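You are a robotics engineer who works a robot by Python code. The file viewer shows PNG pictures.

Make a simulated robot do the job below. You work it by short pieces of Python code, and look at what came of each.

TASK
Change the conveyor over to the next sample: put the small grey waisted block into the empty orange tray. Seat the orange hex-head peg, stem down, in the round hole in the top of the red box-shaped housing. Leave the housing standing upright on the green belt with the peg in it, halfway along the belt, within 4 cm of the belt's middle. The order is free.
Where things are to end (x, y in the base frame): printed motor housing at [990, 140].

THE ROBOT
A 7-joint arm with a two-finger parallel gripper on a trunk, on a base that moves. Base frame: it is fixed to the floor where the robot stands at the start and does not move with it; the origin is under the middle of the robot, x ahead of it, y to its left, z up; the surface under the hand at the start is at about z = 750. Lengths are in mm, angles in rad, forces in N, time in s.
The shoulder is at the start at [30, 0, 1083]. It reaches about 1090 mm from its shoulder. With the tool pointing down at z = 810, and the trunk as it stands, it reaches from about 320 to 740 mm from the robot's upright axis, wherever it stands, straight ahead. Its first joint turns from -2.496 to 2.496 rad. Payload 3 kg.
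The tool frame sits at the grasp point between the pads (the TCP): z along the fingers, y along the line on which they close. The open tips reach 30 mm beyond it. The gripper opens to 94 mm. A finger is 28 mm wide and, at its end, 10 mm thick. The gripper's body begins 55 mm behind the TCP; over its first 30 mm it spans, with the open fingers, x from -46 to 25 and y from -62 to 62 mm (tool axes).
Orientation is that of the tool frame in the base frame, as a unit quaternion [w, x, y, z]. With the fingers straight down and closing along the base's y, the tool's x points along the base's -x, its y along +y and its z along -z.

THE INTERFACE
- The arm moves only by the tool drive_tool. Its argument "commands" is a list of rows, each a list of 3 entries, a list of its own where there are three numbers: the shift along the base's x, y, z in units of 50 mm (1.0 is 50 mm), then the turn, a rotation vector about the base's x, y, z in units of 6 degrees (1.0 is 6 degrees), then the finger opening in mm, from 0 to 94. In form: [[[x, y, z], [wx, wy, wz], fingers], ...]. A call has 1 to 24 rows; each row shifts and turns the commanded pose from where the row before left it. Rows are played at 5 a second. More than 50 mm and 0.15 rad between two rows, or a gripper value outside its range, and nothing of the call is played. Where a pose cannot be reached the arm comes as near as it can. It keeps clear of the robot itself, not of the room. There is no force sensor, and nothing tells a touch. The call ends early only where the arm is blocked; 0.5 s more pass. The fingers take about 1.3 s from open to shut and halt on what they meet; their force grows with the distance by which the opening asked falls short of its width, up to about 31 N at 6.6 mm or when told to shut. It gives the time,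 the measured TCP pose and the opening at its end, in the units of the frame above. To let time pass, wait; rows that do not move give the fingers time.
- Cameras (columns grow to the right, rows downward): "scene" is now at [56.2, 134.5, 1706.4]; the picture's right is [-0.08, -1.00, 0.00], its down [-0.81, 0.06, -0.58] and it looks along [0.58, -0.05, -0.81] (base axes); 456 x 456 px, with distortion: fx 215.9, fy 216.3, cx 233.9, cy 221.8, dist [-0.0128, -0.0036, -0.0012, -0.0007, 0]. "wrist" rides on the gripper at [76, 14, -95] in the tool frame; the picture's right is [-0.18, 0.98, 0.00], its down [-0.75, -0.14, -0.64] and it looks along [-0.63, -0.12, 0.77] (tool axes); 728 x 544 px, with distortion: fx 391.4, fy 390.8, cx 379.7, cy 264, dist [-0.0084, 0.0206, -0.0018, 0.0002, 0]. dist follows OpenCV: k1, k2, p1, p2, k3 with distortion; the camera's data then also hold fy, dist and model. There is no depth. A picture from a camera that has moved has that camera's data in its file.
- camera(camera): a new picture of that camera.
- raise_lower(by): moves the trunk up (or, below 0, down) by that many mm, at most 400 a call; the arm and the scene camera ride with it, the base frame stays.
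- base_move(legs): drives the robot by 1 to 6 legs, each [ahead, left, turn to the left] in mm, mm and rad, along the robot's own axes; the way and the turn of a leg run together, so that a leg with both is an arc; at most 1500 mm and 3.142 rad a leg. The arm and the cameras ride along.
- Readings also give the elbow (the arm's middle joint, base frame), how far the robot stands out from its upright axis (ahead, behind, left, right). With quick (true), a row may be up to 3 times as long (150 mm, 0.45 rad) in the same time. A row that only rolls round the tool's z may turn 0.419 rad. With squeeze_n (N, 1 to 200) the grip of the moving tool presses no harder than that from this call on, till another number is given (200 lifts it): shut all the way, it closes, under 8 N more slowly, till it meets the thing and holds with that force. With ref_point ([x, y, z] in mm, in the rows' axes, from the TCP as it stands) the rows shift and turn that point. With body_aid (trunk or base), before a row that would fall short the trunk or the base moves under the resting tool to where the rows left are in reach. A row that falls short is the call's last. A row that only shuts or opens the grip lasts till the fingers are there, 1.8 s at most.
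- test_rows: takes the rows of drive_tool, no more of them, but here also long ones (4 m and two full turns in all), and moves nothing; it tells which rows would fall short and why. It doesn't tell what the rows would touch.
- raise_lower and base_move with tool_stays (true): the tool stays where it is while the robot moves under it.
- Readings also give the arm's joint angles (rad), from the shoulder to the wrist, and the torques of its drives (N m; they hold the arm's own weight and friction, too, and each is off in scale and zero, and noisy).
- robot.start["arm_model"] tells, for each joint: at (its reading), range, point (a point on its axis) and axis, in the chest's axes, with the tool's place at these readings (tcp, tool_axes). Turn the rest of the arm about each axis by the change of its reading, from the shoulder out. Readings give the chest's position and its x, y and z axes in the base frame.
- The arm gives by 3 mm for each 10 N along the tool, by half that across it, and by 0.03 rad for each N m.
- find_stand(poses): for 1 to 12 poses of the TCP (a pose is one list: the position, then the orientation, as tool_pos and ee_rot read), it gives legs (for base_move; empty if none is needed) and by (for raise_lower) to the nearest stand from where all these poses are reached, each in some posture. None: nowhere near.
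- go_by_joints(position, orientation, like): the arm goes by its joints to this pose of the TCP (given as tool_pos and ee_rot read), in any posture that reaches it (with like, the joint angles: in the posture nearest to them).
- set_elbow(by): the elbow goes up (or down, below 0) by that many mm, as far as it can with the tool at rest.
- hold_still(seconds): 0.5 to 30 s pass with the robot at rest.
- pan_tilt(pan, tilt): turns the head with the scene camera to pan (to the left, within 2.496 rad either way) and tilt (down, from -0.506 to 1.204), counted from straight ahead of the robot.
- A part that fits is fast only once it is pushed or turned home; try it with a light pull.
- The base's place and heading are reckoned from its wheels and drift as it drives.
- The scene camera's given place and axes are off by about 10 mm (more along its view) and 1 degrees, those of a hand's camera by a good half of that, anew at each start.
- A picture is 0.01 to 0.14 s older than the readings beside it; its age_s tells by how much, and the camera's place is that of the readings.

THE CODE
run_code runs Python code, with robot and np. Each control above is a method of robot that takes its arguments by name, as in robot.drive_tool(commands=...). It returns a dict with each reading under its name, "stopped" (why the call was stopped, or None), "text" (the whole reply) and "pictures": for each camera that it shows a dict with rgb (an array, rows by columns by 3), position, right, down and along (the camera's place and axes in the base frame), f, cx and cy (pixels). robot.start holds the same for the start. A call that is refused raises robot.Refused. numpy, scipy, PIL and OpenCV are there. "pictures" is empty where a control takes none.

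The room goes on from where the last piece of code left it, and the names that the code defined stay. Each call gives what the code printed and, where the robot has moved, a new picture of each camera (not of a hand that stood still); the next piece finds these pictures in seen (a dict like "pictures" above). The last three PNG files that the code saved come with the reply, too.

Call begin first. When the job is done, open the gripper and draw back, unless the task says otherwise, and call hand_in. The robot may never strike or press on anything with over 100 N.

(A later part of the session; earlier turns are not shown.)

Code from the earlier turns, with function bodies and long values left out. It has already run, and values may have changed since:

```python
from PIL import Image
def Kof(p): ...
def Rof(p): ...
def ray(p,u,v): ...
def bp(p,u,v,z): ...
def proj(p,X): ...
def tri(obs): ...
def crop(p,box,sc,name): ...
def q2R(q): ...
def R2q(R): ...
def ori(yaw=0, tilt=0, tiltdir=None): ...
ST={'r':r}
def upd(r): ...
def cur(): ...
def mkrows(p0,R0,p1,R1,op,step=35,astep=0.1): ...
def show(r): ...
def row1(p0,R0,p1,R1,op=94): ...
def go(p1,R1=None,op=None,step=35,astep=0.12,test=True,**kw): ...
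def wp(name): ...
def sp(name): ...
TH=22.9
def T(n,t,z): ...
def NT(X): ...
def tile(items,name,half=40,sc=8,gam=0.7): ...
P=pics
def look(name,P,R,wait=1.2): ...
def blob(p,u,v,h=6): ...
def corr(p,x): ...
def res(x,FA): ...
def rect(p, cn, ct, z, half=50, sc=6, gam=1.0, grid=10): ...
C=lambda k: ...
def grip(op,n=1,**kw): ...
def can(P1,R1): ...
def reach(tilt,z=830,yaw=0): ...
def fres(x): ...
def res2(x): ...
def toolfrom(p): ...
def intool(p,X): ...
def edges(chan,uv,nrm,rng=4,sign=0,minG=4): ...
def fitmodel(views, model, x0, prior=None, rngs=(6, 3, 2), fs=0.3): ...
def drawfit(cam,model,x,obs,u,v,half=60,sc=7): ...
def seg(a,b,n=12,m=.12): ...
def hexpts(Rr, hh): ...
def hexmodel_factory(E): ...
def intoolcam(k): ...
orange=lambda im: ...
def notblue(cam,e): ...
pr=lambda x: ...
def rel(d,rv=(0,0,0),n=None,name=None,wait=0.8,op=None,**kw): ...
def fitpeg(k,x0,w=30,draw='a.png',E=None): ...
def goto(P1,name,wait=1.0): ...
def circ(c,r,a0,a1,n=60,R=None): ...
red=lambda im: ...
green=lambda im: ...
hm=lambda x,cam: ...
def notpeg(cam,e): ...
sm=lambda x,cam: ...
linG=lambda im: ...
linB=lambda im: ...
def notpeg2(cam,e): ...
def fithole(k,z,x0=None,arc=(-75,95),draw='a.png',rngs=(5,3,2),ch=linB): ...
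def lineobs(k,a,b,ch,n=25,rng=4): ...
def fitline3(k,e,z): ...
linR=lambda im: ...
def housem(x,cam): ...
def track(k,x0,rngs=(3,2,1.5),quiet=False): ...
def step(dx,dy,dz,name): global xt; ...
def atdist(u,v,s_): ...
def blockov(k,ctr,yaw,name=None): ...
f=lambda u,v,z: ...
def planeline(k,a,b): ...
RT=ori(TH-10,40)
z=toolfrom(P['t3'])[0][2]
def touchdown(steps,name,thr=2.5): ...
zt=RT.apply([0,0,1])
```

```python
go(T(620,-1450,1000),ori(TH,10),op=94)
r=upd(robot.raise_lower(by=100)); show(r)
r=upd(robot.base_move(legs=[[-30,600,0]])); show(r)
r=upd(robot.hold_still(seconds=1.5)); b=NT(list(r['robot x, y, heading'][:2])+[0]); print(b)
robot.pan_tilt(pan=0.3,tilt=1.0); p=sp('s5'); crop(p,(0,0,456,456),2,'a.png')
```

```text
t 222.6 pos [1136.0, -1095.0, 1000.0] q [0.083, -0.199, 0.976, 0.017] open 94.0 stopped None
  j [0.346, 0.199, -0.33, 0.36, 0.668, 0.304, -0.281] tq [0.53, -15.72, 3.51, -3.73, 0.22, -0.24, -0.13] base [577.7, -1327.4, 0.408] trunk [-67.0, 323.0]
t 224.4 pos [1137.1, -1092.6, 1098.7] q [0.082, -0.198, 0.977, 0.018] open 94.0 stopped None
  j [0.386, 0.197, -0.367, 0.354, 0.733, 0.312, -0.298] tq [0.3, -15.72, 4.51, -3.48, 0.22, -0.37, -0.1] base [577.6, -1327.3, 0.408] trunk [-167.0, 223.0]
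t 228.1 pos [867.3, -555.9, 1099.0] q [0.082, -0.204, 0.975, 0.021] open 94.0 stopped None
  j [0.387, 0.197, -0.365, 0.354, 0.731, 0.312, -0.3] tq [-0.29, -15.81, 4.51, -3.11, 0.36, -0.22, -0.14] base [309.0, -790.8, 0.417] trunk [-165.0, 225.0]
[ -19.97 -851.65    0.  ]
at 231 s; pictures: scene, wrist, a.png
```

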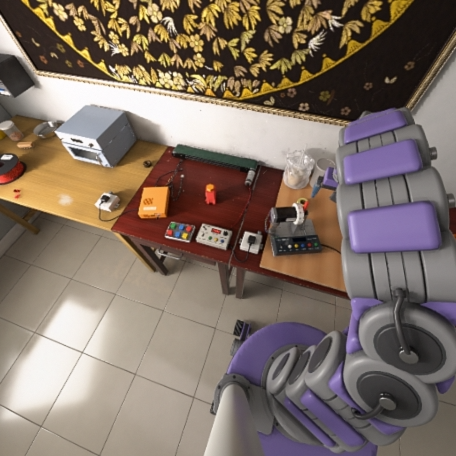

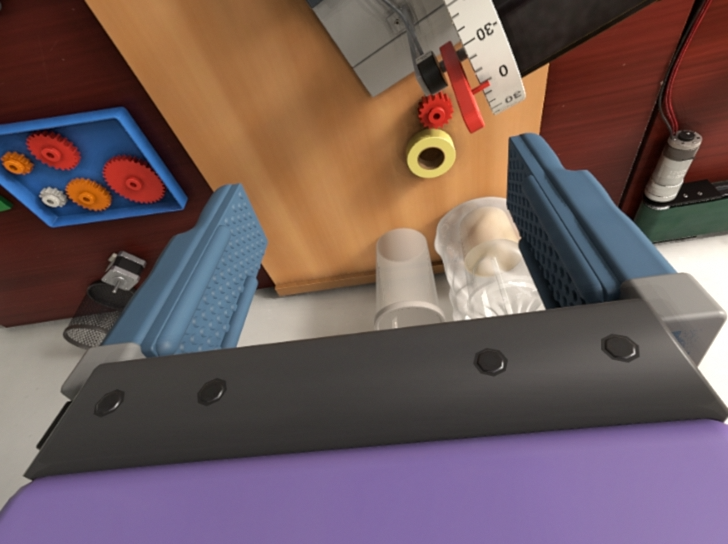

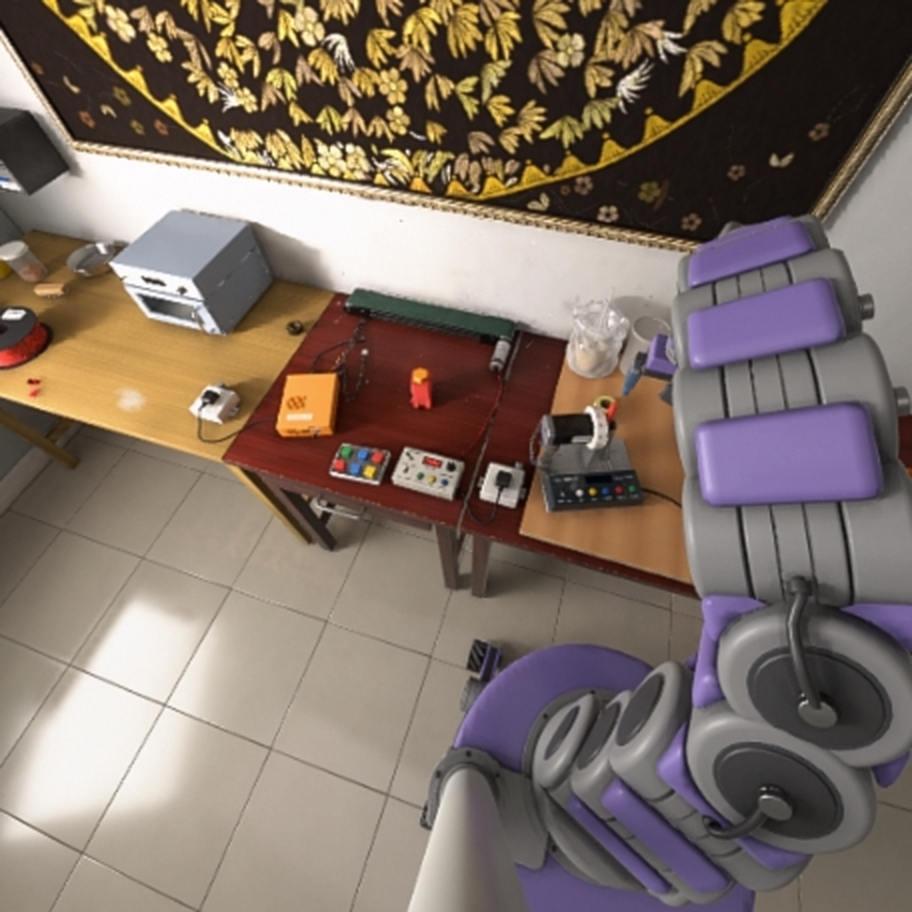

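```python
r=upd(robot.base_move(legs=[[0,0,-0.02],[0,600,0]])); show(r)
robot.pan_tilt(pan=0,tilt=1.0)
r=upd(robot.hold_still(seconds=3)); b=NT(list(r['robot x, y, heading'][:2])+[0]); print(b,r['robot x, y, heading'])
r=upd(robot.raise_lower(by=-100))
look('u1',T(680,-330,990),ori(TH,10),2)
for k,X in dict(c1=(717.5,-451.5,745.5),c2=(738.7,-478.5,745.5),chip=(828.5,-278,745.5),c4=(800.2,-351.6,745.5),scrL2=(921,-50,774),scrR2=(928,-446,774),peg=(689.5,-337.5,840)).items(): print(k,proj(C('u1'),T(*X)))
```

```text
t 235.2 pos [650.5, -19.6, 1100.1] q [0.083, -0.192, 0.978, 0.018] open 94.0 stopped None
  j [0.387, 0.195, -0.365, 0.354, 0.731, 0.312, -0.298] tq [0.72, -15.24, 4.34, -2.85, 0.16, -0.24, -0.12] base [85.1, -244.0, 0.391] trunk [-165.0, 225.0]
[ -16.52 -258.33    0.  ] [85.3, -244.4, 0.391]
t 242.5 pos [755.6, -39.3, 992.9] q [0.082, -0.196, 0.977, 0.017] open 94.0 stopped None
  j [0.613, 0.312, -0.368, 0.185, 0.436, 0.393, -0.089] tq [0.23, -16.4, 4.06, -3.78, 0.28, -0.19, -0.12] base [85.3, -244.3, 0.391] trunk [-65.0, 325.0]
c1 [[227.44  75.24]]
c2 [[209.87 105.96]]
chip [[448.03 151.95]]
c4 [[368.5  140.77]]
scrL2 [[675.94 202.59]]
scrR2 [[312.48 262.94]]
peg [[356.99  62.93]]
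at 245 s; pictures: scene, wrist
```

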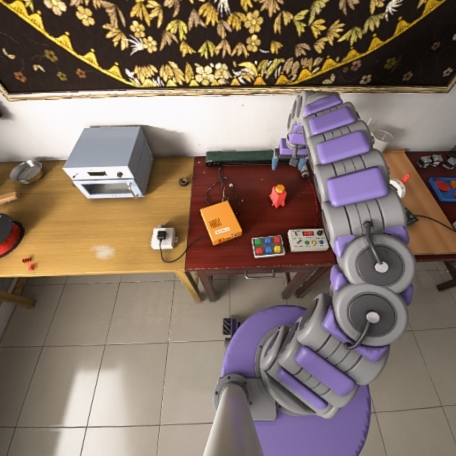

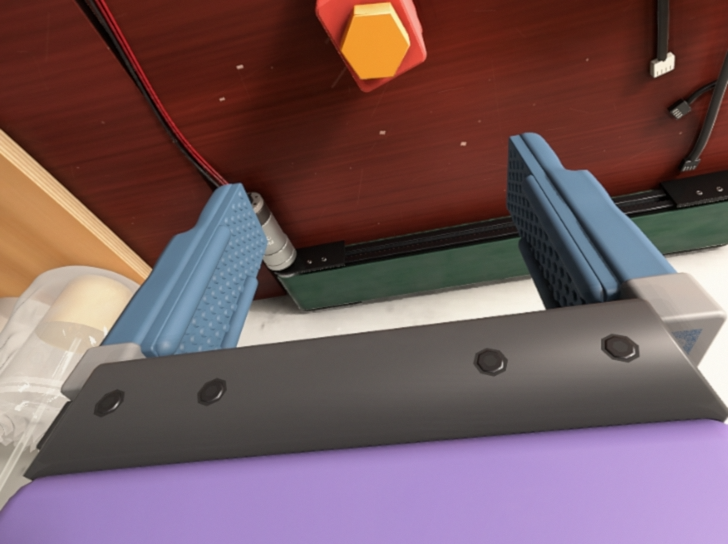

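```python
MK=dict(c1=(717.5,-451.5,745.5),c2=(738.7,-478.5,745.5),chip=(828.5,-278,745.5),c4=(800.2,-351.6,745.5),scrL2=(921,-50,774),scrR2=(928,-446,774))
def register(obs):
    A=np.array([MK[m][:2] for k,m,u,v in obs]); Bq=np.array([NT(bp(C(k),*blob(P[k],u,v,5),MK[m][2]))[:2] for k,m,u,v in obs])
    a,b=A-A.mean(0),Bq-Bq.mean(0); th=np.arctan2((a[:,0]*b[:,1]-a[:,1]*b[:,0]).sum(),(a*b).sum()); R=np.array([[np.cos(th),-np.sin(th)],[np.sin(th),np.cos(th)]])
    tr=Bq.mean(0)-R@A.mean(0); print('rot deg',np.degrees(th),'shift',(Bq-A).mean(0),'res',np.round(A@R.T+tr-Bq,1).tolist()); return th,R,tr
th,R2,tr=register([('u1','c1',240,67),('u1','c2',222,99),('u1','chip',463,144),('u1','c4',382,132),('u1','scrL2',699,192),('u1','scrR2',325,259)])
goal=R2@np.array([88.8,-247])+tr; hd=0.392+th; b=ST['r']['robot x, y, heading']; print(goal,hd,b)
d=T(*goal,0)[:2]-b[:2]; h0=b[2]; leg=[float(d@[np.cos(h0),np.sin(h0)]),float(d@[-np.sin(h0),np.cos(h0)]),float(hd-h0)]; print(leg)
```

```text
rot deg 0.8752146625385963 shift [-5.77 14.71] res [[0.5, 0.5], [0.3, 0.5], [0.0, 0.1], [0.8, 0.2], [-0.6, -2.0], [-0.9, 0.8]]
[  81.66 -243.5 ] 0.4072753775230296 [85.3, -244.5, 0.391]
[98.08749346421006, 15.772540396943592, 0.0162753775230296]
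at 245 s; pictures: none, as the robot has not moved
```

```python
go(T(620,-330,1000),ori(TH,10))
r=upd(robot.base_move(legs=[[0,14,0.014],[96,0,0]])); show(r)
r=upd(robot.hold_still(seconds=3)); b=NT(list(r['robot x, y, heading'][:2])+[0]); print(b,r['robot x, y, heading'])
r=upd(robot.raise_lower(by=-25))
look('u2',T(650,-340,970),ori(TH+5,10),2)
for tilt in(30,35,40): print(tilt,can(T(682,-320,812),ori(TH-73,tilt)))
```

```text
t 245.4 pos [699.4, -63.0, 999.5] q [0.089, -0.2, 0.976, 0.019] open 94.0 stopped None
  j [0.524, 0.23, -0.354, 0.305, 0.646, 0.328, -0.326] tq [0.81, -17.01, 4.92, -0.76, 0.26, -0.74, -0.12] base [85.0, -244.4, 0.391] trunk [-65.0, 325.0]
t 247.4 pos [780.1, -5.2, 998.9] q [0.087, -0.207, 0.974, 0.02] open 94.0 stopped None
  j [0.522, 0.23, -0.358, 0.305, 0.644, 0.33, -0.319] tq [-0.15, -16.8, 4.34, -3.67, 0.35, -0.22, -0.04] base [171.7, -193.5, 0.407] trunk [-66.0, 324.0]
[  82.91 -244.97    0.  ] [171.7, -193.4, 0.407]
t 252.5 pos [728.3, -61.9, 966.2] q [0.086, -0.24, 0.967, 0.02] open 94.0 stopped None
  j [0.407, 0.185, -0.236, 0.414, 0.623, 0.264, -0.616] tq [0.96, -15.51, 2.26, -1.65, 0.19, -0.46, -0.09] base [171.6, -193.5, 0.407] trunk [-36.0, 354.0]
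30 every row is in reach
35 every row is in reach
40 every row is in reach
at 254 s; pictures: scene, wrist
```

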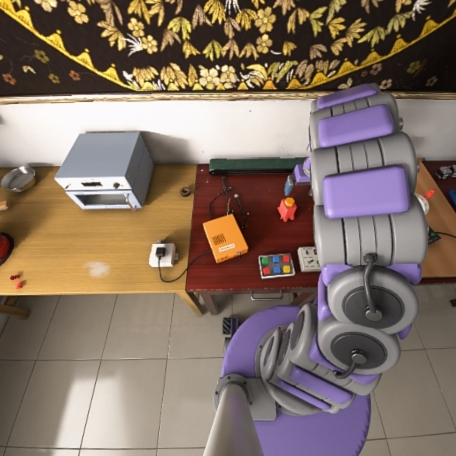

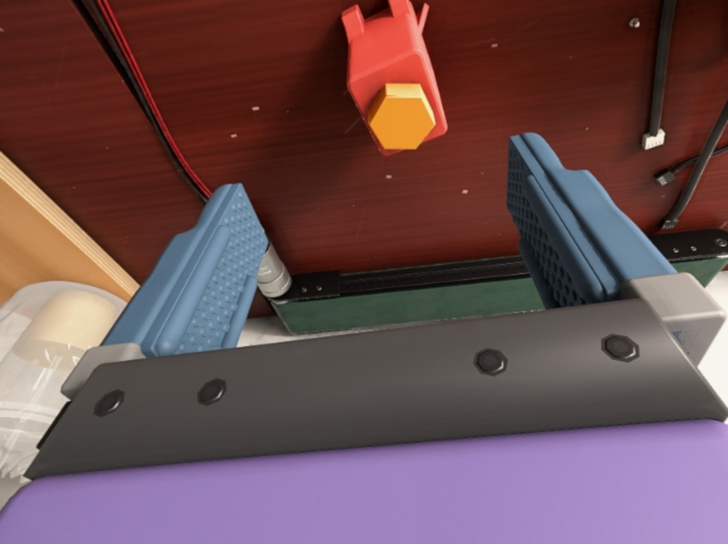

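```python
th,R2,tr=register([('u2','c1',256,108),('u2','c2',234,135),('u2','chip',465,191),('u2','c4',388,176),('u2','scrL2',676,249),('u2','scrR2',319,288)])
def O2N(n,t,z): q=R2@np.array([n,t])+tr; return T(q[0],q[1],z)
print(NT(O2N(689.5,-337.5,0)),NT(O2N(967,-251,0)))
print('peg top',NT(bp(C('u2'),401.5,122.5,840)))
go(T(660,-270,960),ori(TH-35,20))
look('u3',T(665,-250,920),ori(TH-73,20))
print(NT(ST['r']['elbow']))
```

```text
rot deg 0.8675462826348341 shift [-7.5  15.64] res [[0.2, 0.5], [0.1, 0.3], [0.3, 0.2], [0.7, 0.4], [-0.8, -1.8], [-0.5, 0.4]]
[ 681.93 -323.87    0.  ] [ 958.09 -233.18    0.  ]
peg top [ 680.89 -325.34  840.  ]
t 256.1 pos [713.4, 8.5, 960.8] q [0.173, 0.104, 0.979, -0.019] open 94.0 stopped None
  j [0.312, 0.155, -0.468, 0.424, 0.89, 0.23, 0.258] tq [1.0, -13.64, 3.7, -1.11, 0.0, -0.63, -0.09] base [171.7, -193.3, 0.407] trunk [-36.0, 354.0]
t 258.6 pos [712.6, 26.2, 921.3] q [0.159, 0.418, 0.891, -0.075] open 94.0 stopped None
  j [0.449, 0.218, -0.578, 0.319, 0.585, 0.312, 1.36] tq [0.51, -13.23, 5.92, -1.6, -0.43, -0.05, -0.08] base [171.7, -193.4, 0.407] trunk [-36.0, 354.0]
[ 462.63 -140.39 1277.9 ]
at 260 s; pictures: scene, wrist
```

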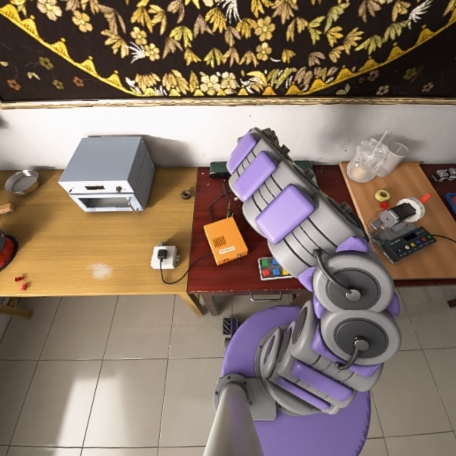

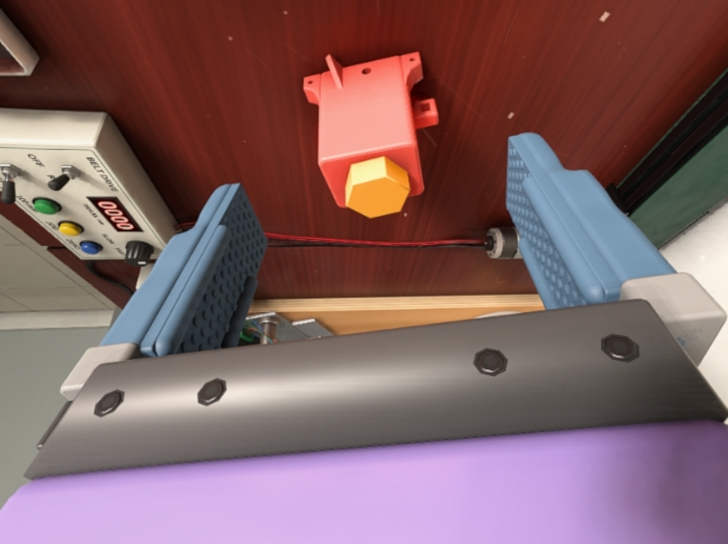

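```python
Image.fromarray(np.hstack([rect(C(k),682,-324,825,50,8) for k in('u2','u3')])).save('a.png')
tile([(P['u3'],372,130)],'b.png',half=90,sc=6,gam=1)
sp('s6'); p=P['s6']
print('orange box corners',[NT(bp(p,u,v,785)) for u,v in((203,222),(233,214),(248,247),(215,260))])
print('tray',[NT(bp(p,u,v,765)) for u,v in((258,257),(262,280))])
```

```text
orange box corners [array([640.96,  34.99, 785.  ]), array([684.53, -96.36, 785.  ]), array([ 521.3 , -159.23,  785.  ]), array([463.68, -27.22, 785.  ])]
tray [array([ 486.2 , -200.24,  765.  ]), array([ 391.07, -210.68,  765.  ])]
at 260 s; pictures: a.png, b.png
```

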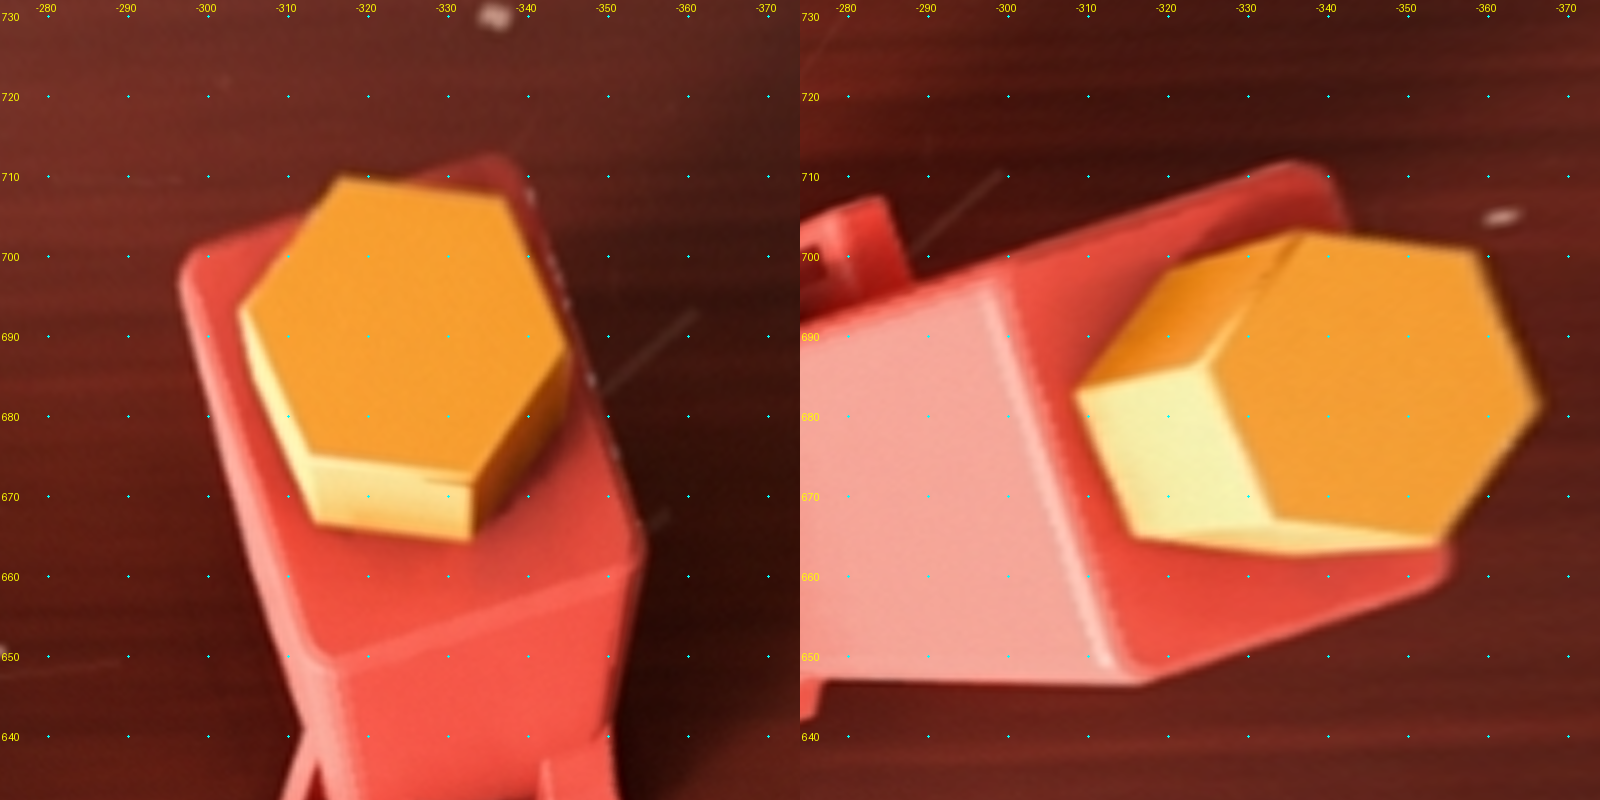

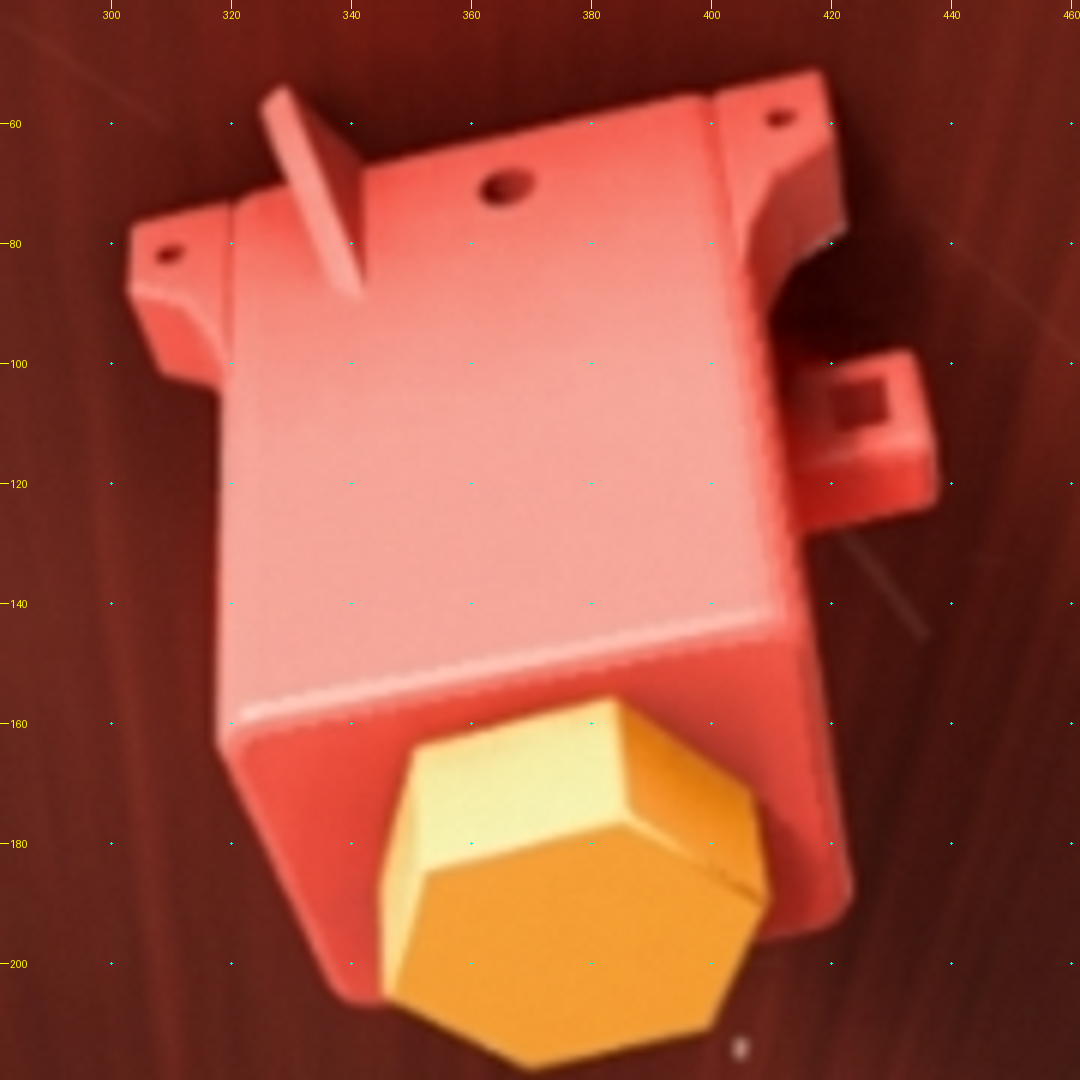

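```python
RH=ori(TH-72,38); ST['Rref']=RH; zh=RH.apply([0,0,1]); ah=T(np.cos(np.radians(-72)),np.sin(np.radians(-72)),0)
HC=T(679.7,-326,0); GH=HC-8*ah+[0,0,815]
look('u4',GH-85*zh,RH)
print(NT(P['u4']['position']),NT(ST['r']['elbow']))
tile([(P['u4'],372,120)],'b.png',half=120,sc=5,gam=1)
```

```text
t 260.8 pos [713.4, 10.3, 880.4] q [0.295, 0.39, 0.862, -0.134] open 94.0 stopped None
  j [0.351, 0.257, -0.639, 0.342, 0.209, 0.267, 1.784] tq [0.75, -15.46, 5.83, -1.43, -0.67, 0.26, -0.15] base [171.7, -193.3, 0.407] trunk [-50.0, 340.0]
[ 635.31 -151.02  907.  ] [ 452.93 -100.14 1221.8 ]
at 262 s; pictures: scene, wrist, b.png
```

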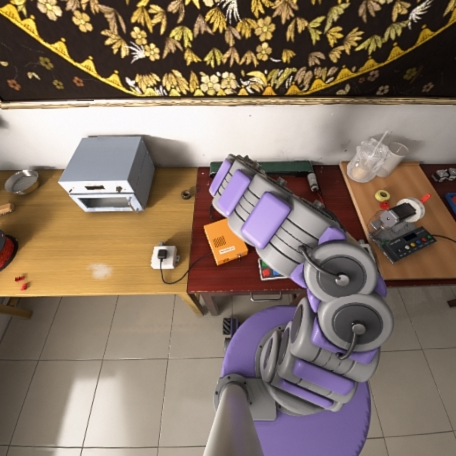

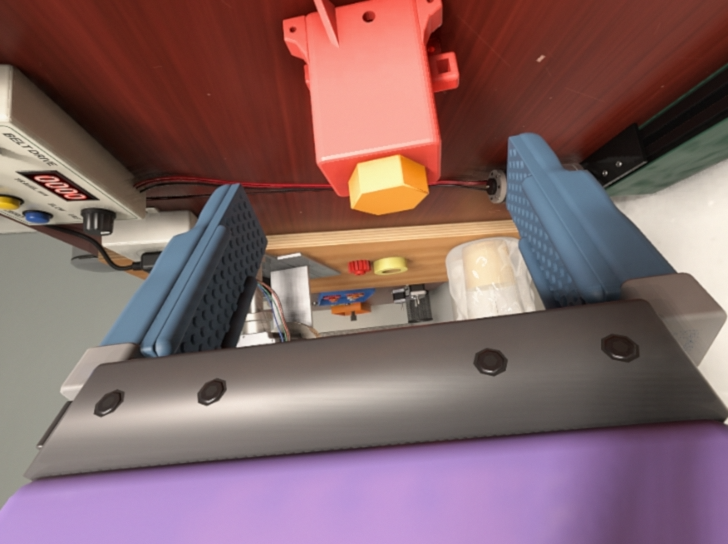

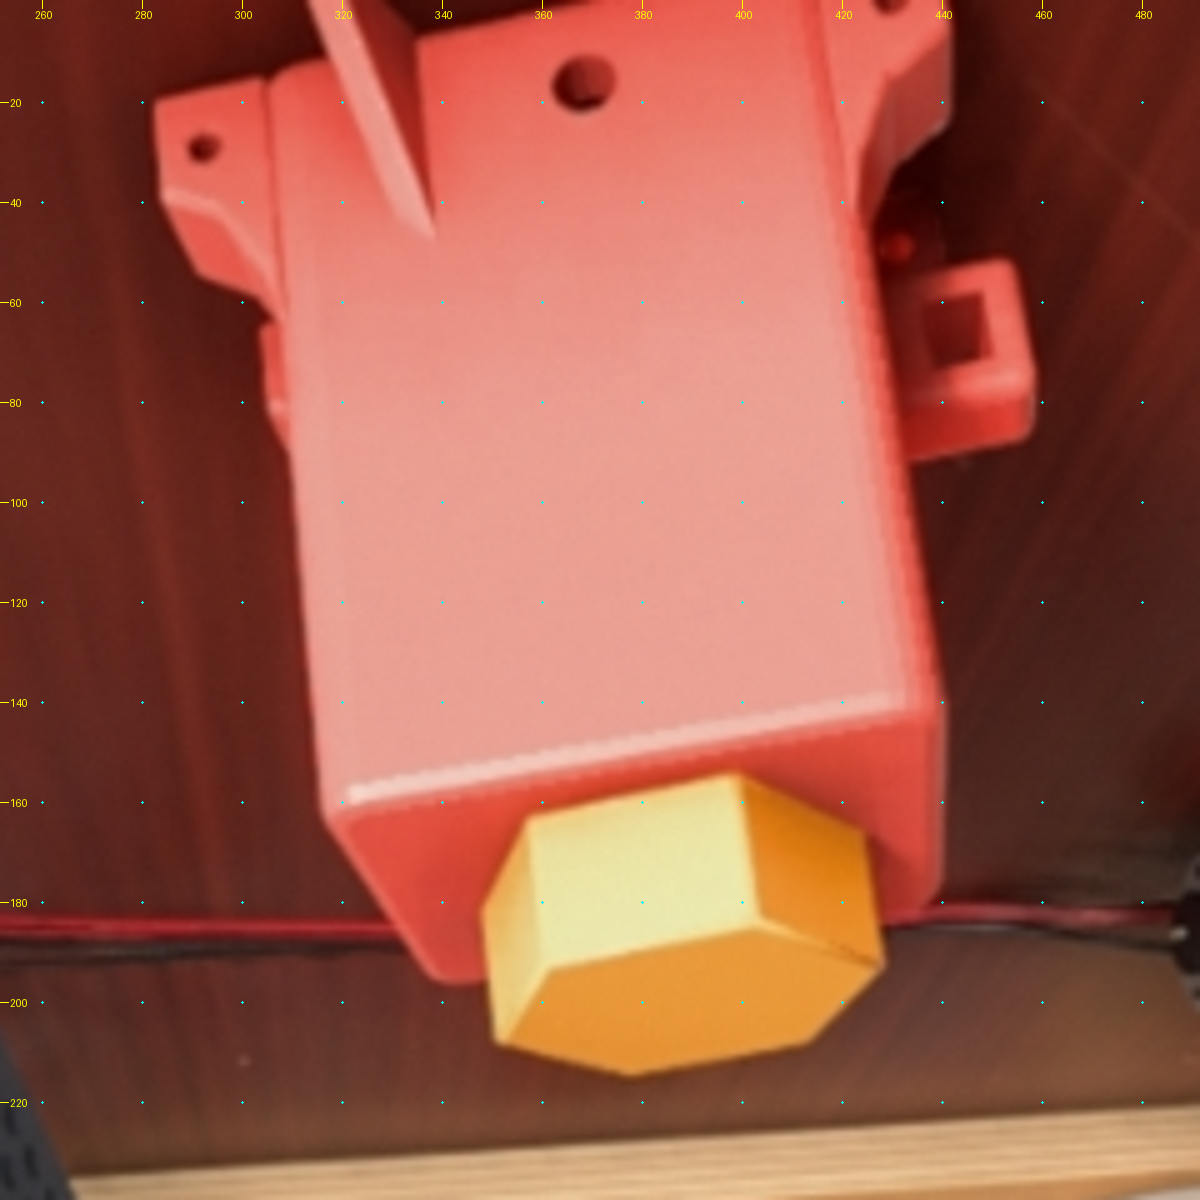

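```python
bh=T(np.cos(np.radians(18)),np.sin(np.radians(18)),0)
def hco(X): X=np.array(X); return np.array([(X-HC)@ah,(X-HC)@bh,X[2]])
def onplane(k,u,v,s_):
    o,d=ray(C(k),u,v); return hco(o+d*((HC@ah+s_-o@ah)/(d@ah)))
print('tri',hco(tri([(C('u3'),436,111),(C('u4'),458.5,75)])[0]),hco(tri([(C('u3'),437.5,123),(C('u4'),458,87)])[0]),hco(tri([(C('u3'),433,98),(C('u4'),454,51.5)])[0]))
for s_ in(-10,-5,0): print(s_,onplane('u4',458.5,75,s_),onplane('u3',436,111,s_))
print('near lug top',onplane('u4',423,40,-23),onplane('u4',307,58,-23),'top corners',onplane('u4',317,160,-23),onplane('u4',440,140,-23),'fin',onplane('u4',338,47,-23),'bottom',onplane('u4',283,20,-23))
```

```text
tri [ -3.64  42.66 783.84] [  6.46  43.1  783.38] [ -1.45  42.81 768.75]
-10 [-10.    41.47 788.43] [-10.    42.08 791.19]
-5 [ -5.    42.36 784.84] [ -5.    42.58 785.39]
0 [  0.    43.25 781.25] [  0.    43.09 779.59]
near lug top [-23.    26.58 776.94] [-23.   -27.33 773.87] top corners [-23.   -27.12 825.81] [-23.    26.78 826.62] fin [-23.   -12.22 771.45] bottom [-23.   -37.31 750.55]
at 262 s; pictures: none, as the robot has not moved
```

```python
GH=HC-8*ah+[0,0,824]
goto(GH-40*zh,'u5',0.6)
goto(GH,'u6')
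tile([(P['u6'],372,170)],'b.png',half=170,sc=3,gam=1)
print('top corners',intool(P['u6'],HC+[0,0,825]))
```

```text
u5 cam-tool [674.9   -7.74 857.18] read [675.04  -7.55 857.6 ] rot [0.15 0.09 0.5 ] open 94.0 tq [0.32, -14.37, 3.98, -1.17, -0.58, 0.08, -0.11]
u6 cam-tool [689.69 -26.85 823.84] read [689.51 -28.   825.5 ] rot [ 0.15 -0.04  0.38] open 94.0 tq [0.54, -15.25, 2.64, -1.13, -0.53, 0.13, -0.05]
top corners [-6.9  -1.18  3.9 ]
at 266 s; pictures: scene, wrist, b.png
```

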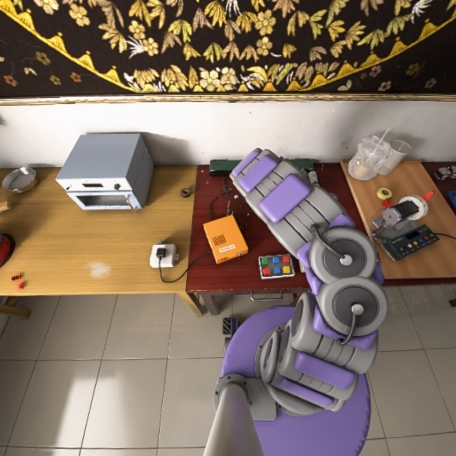

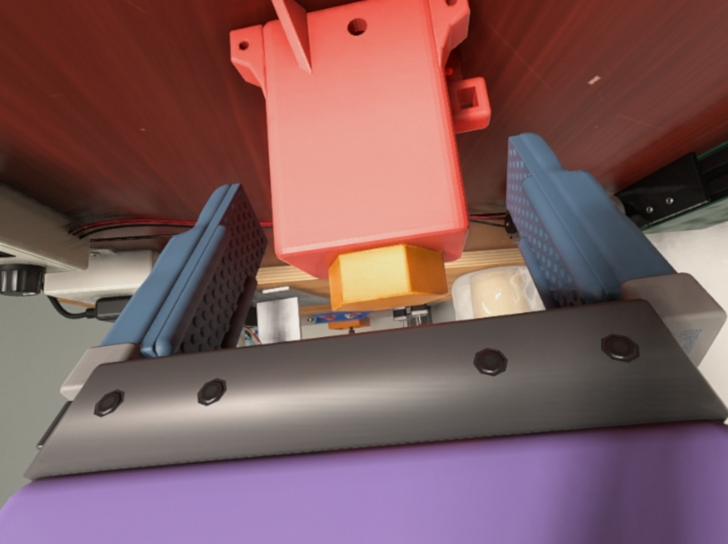

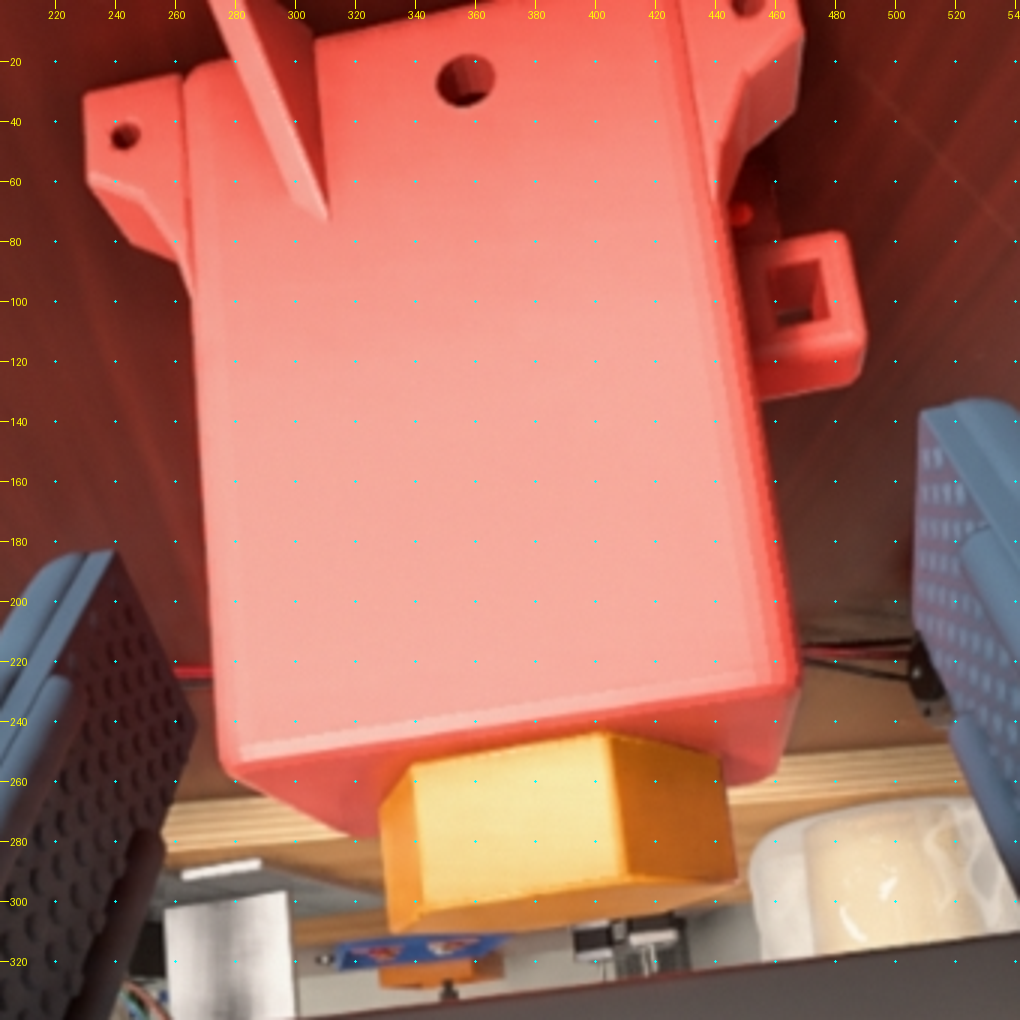

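```python
c_,s_=np.cos(np.radians(TH)),np.sin(np.radians(TH))
print(NT(toolfrom(P['u6'])[0]))
# centre from the near face's side edges, in the tool frame
for u,v in((274.5,248),(468,220)): print(intool(P['u6'],(lambda o,d:o+d*((HC@ah-21-o@ah)/(d@ah)))(*ray(C('u6'),u,v))))
grip(66,2); wp('u7')
```

```text
[ 678.35 -318.19  823.84]
[ 10.7  -27.41  -7.96]
[10.15 26.95 -8.09]
t 267.4 pos [747.4, -30.3, 826.1] q [0.298, 0.391, 0.861, -0.133] open 65.8 stopped None
  j [0.347, 0.314, -0.529, 0.358, -0.166, 0.223, 1.963] tq [0.16, -15.4, 2.58, -1.31, -0.56, -0.01, -0.1] base [171.7, -193.3, 0.407] trunk [-41.0, 349.0]
at 267 s; pictures: scene, wrist
```

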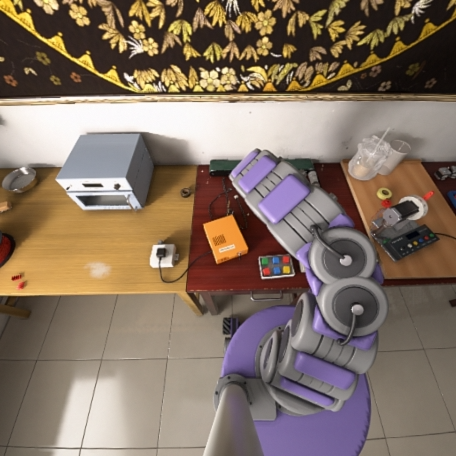

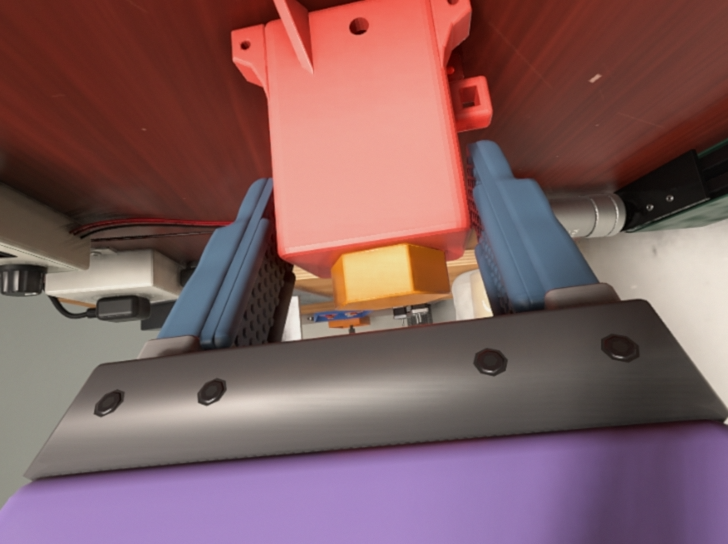

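```python
grip(0,3,squeeze_n=28)
rel([0,0,0],name='u8'); ZH=0.5*(toolfrom(P['u8'])[0][2]+ST['r']['tool_pos'][2]); HIN=intool(P['u8'],HC+[0,0,825]); print(ZH,HIN)
rel([0,0,20],n=4,name='u9')
Image.fromarray(np.hstack([P['u8']['rgb'],P['u9']['rgb']])).save('a.png')
```

```text
t 268.4 pos [747.6, -30.3, 826.2] q [0.294, 0.391, 0.862, -0.133] open 60.5 stopped None
  j [0.346, 0.314, -0.525, 0.358, -0.164, 0.223, 1.955] tq [-0.07, -15.97, 3.15, -1.66, -0.56, 0.19, -0.12] base [171.7, -193.4, 0.407] trunk [-41.0, 349.0]
u8 cam-tool [ 677.64 -318.71  824.19] read [ 676.98 -318.86  826.4 ] rot [0.31 0.03 0.43] open 60.5 tq [0.44, -16.27, 2.91, -1.52, -0.58, 0.2, -0.15]
825.2927853230829 [-6.48 -0.35  3.99]
u9 cam-tool [ 676.57 -319.67  844.38] read [ 677.68 -319.26  846.7 ] rot [0.26 0.02 0.36] open 60.5 tq [0.2, -17.21, 2.75, -1.61, -0.61, 0.17, -0.09]
at 272 s; pictures: scene, wrist, a.png
```

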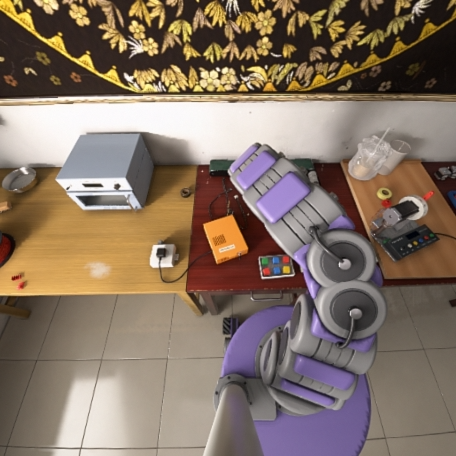

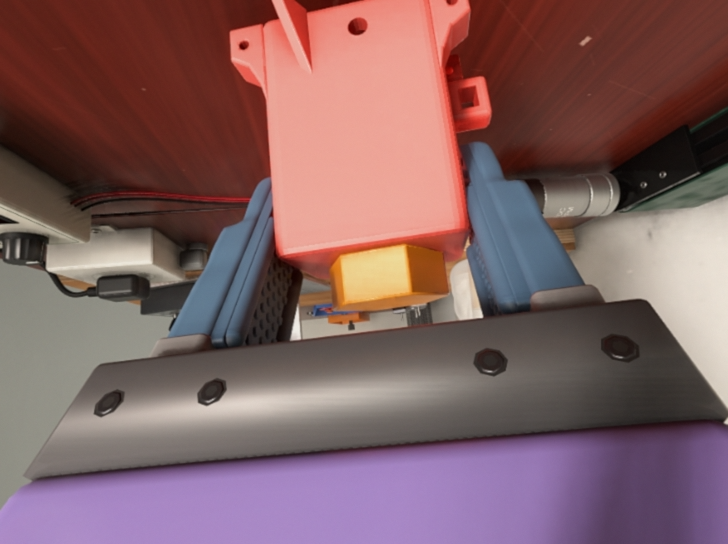

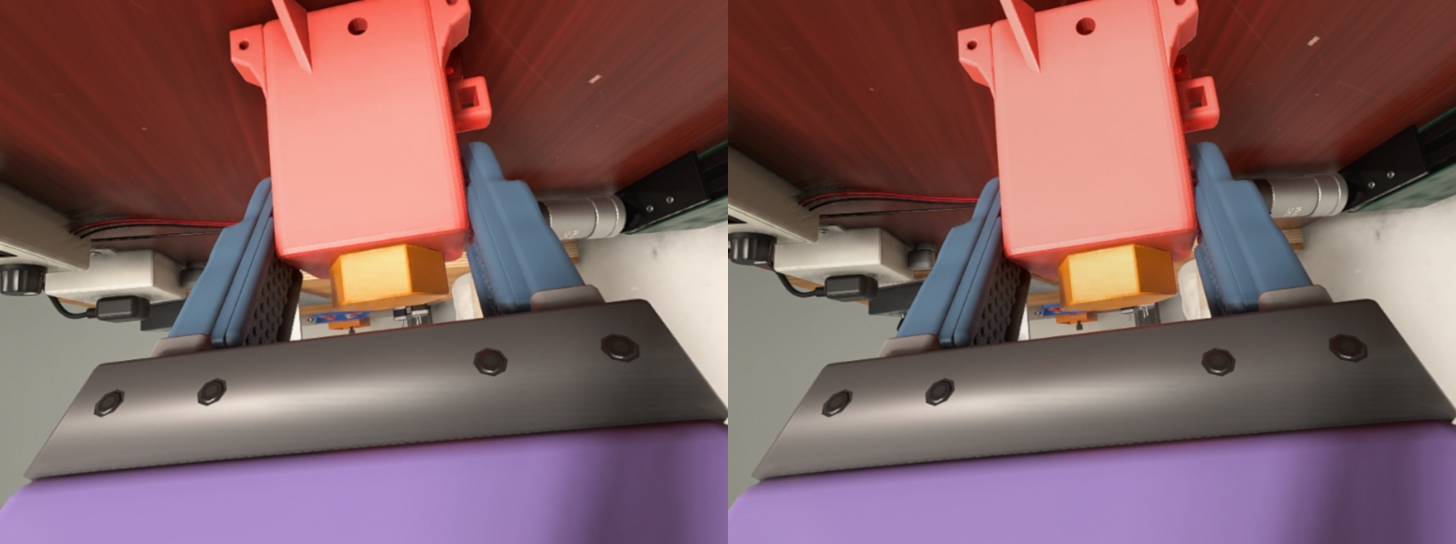

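```python
rel([0,0,75],n=5,wait=0)
RP=ori(TH+1.5,38); ST['Rref']=RP
d=T(760,-240,920)-np.array(ST['r']['tool_pos']); d[2]=0
rows=[[(d/20/50).tolist(),[0,0,73.5/20/6],0.0]]*20
print(robot.test_rows(commands=rows)['text'])
r=upd(robot.drive_tool(commands=rows)); show(r)
rel([0,0,0],name='v1')
TG=O2N(967,-251,0); ap=T(np.cos(np.radians(1.5)),np.sin(np.radians(1.5)),0)
GP=TG-RP.apply(HIN); GP[2]=786+ZH-745.5; print(NT(GP),can(GP+[0,0,25],RP),can(GP,RP))
```

```text
every row is in reach
t 277.6 pos [793.0, 69.9, 919.1] q [0.315, -0.201, 0.925, 0.071] open 60.3 stopped None
  j [0.08, 0.246, -0.091, 0.457, -0.789, -0.047, 0.885] tq [0.84, -18.87, -0.64, -4.99, 0.39, -0.56, -0.07] base [171.7, -193.4, 0.407] trunk [-41.0, 349.0]
v1 cam-tool [ 758.38 -242.43  918.86] read [ 759.82 -242.26  921.8 ] rot [0.2  0.36 0.18] open 60.4 tq [0.62, -18.4, -0.42, -4.49, 0.36, -0.72, -0.07]
[ 950.52 -233.03  865.79] every row is in reach every row is in reach
at 279 s; pictures: scene, wrist
```

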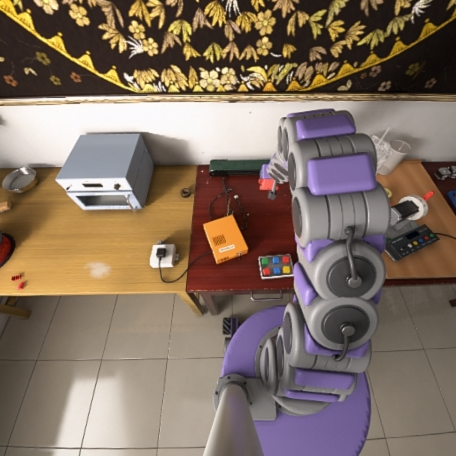

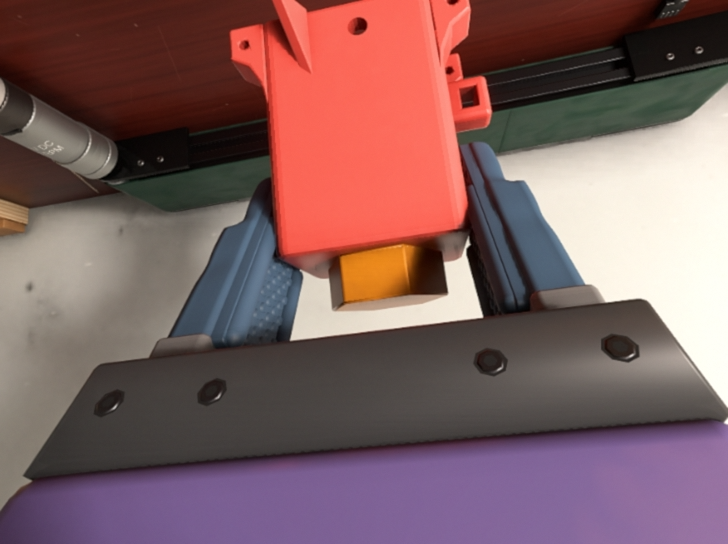

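```python
goto(GP-60*ap+[0,0,35],'v2')
Image.fromarray(np.vstack([rect(C(k),958,-233,786,300,3,0.6,20)[650:1150] for k in('v1','v2')])).save('a.png')
```

```text
v2 cam-tool [ 889.92 -233.24  899.38] read [ 888.83 -234.44  900.4 ] rot [-0.02 -0.02  0.31] open 60.5 tq [0.67, -20.93, -5.1, -5.83, 0.21, -1.11, -0.08]
at 281 s; pictures: scene, wrist, a.png
```

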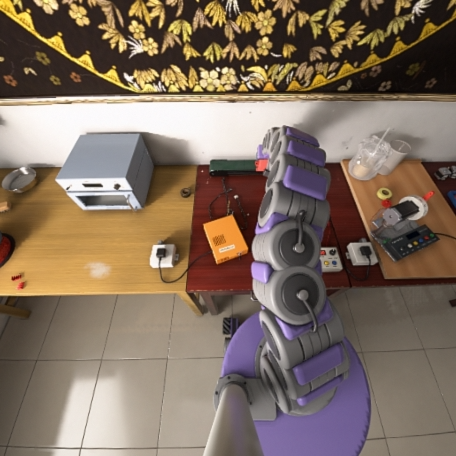

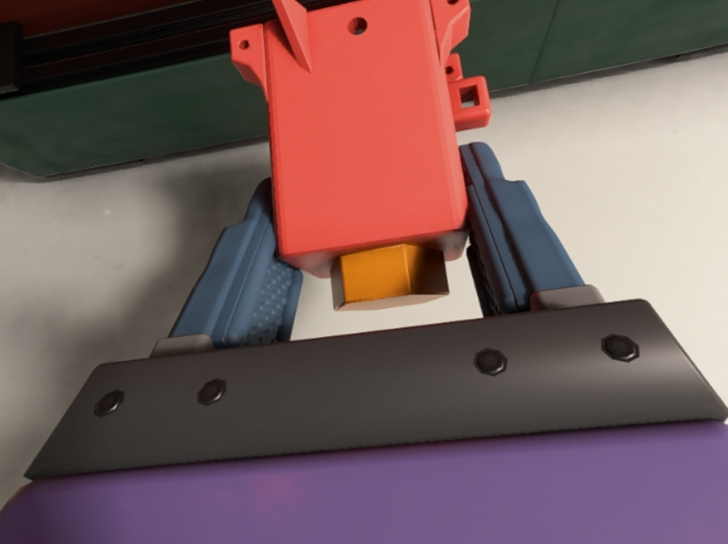

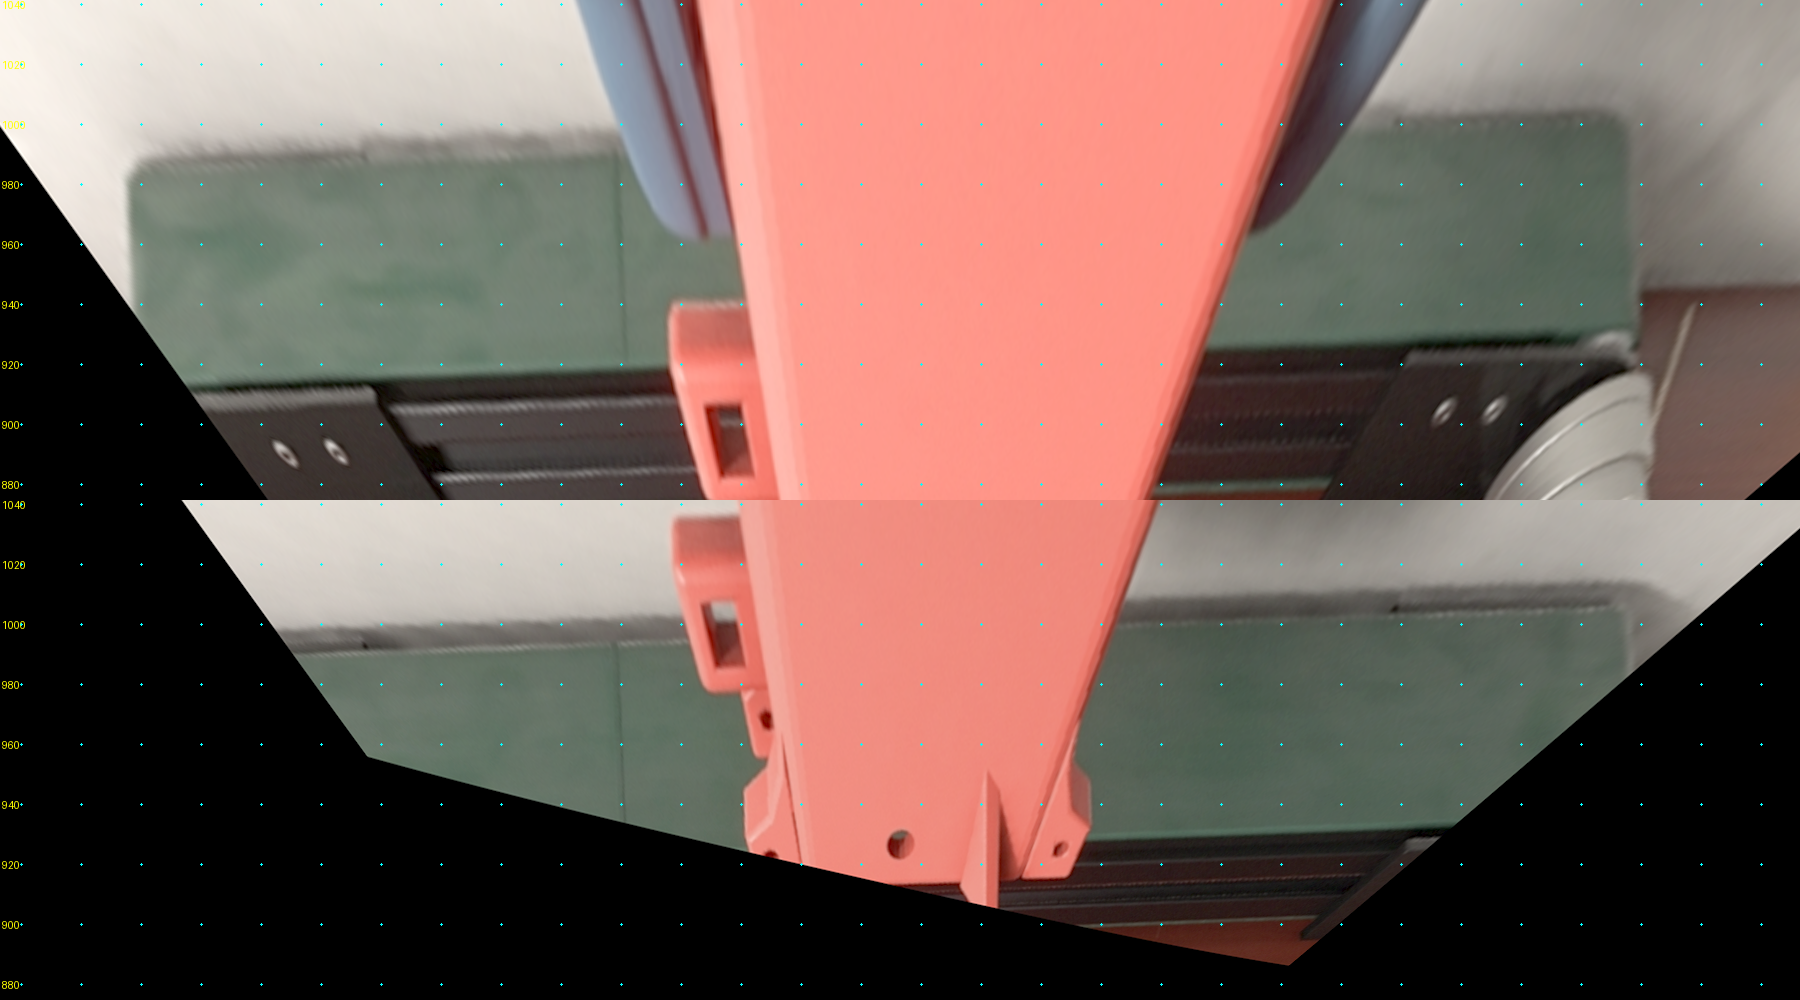

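```python
TG=T(961,-232,0); GP=TG-RP.apply(HIN); GP[2]=786+ZH-745.5
goto(GP+[0,0,22],'v3')
goto(GP+[0,0,8],'v4')
```

```text
v3 cam-tool [ 953.15 -232.24  889.13] read [ 953.43 -234.16  890.2 ] rot [0.09 0.09 0.3 ] open 60.5 tq [0.41, -22.67, -2.52, -6.63, 0.38, -1.06, -0.06]
v4 cam-tool [ 952.98 -233.09  872.49] read [ 954.87 -230.75  874.7 ] rot [-0.1   0.1   0.32] open 60.5 tq [0.91, -22.81, -2.62, -6.46, 0.38, -1.06, -0.13]
at 285 s; pictures: scene, wrist
```

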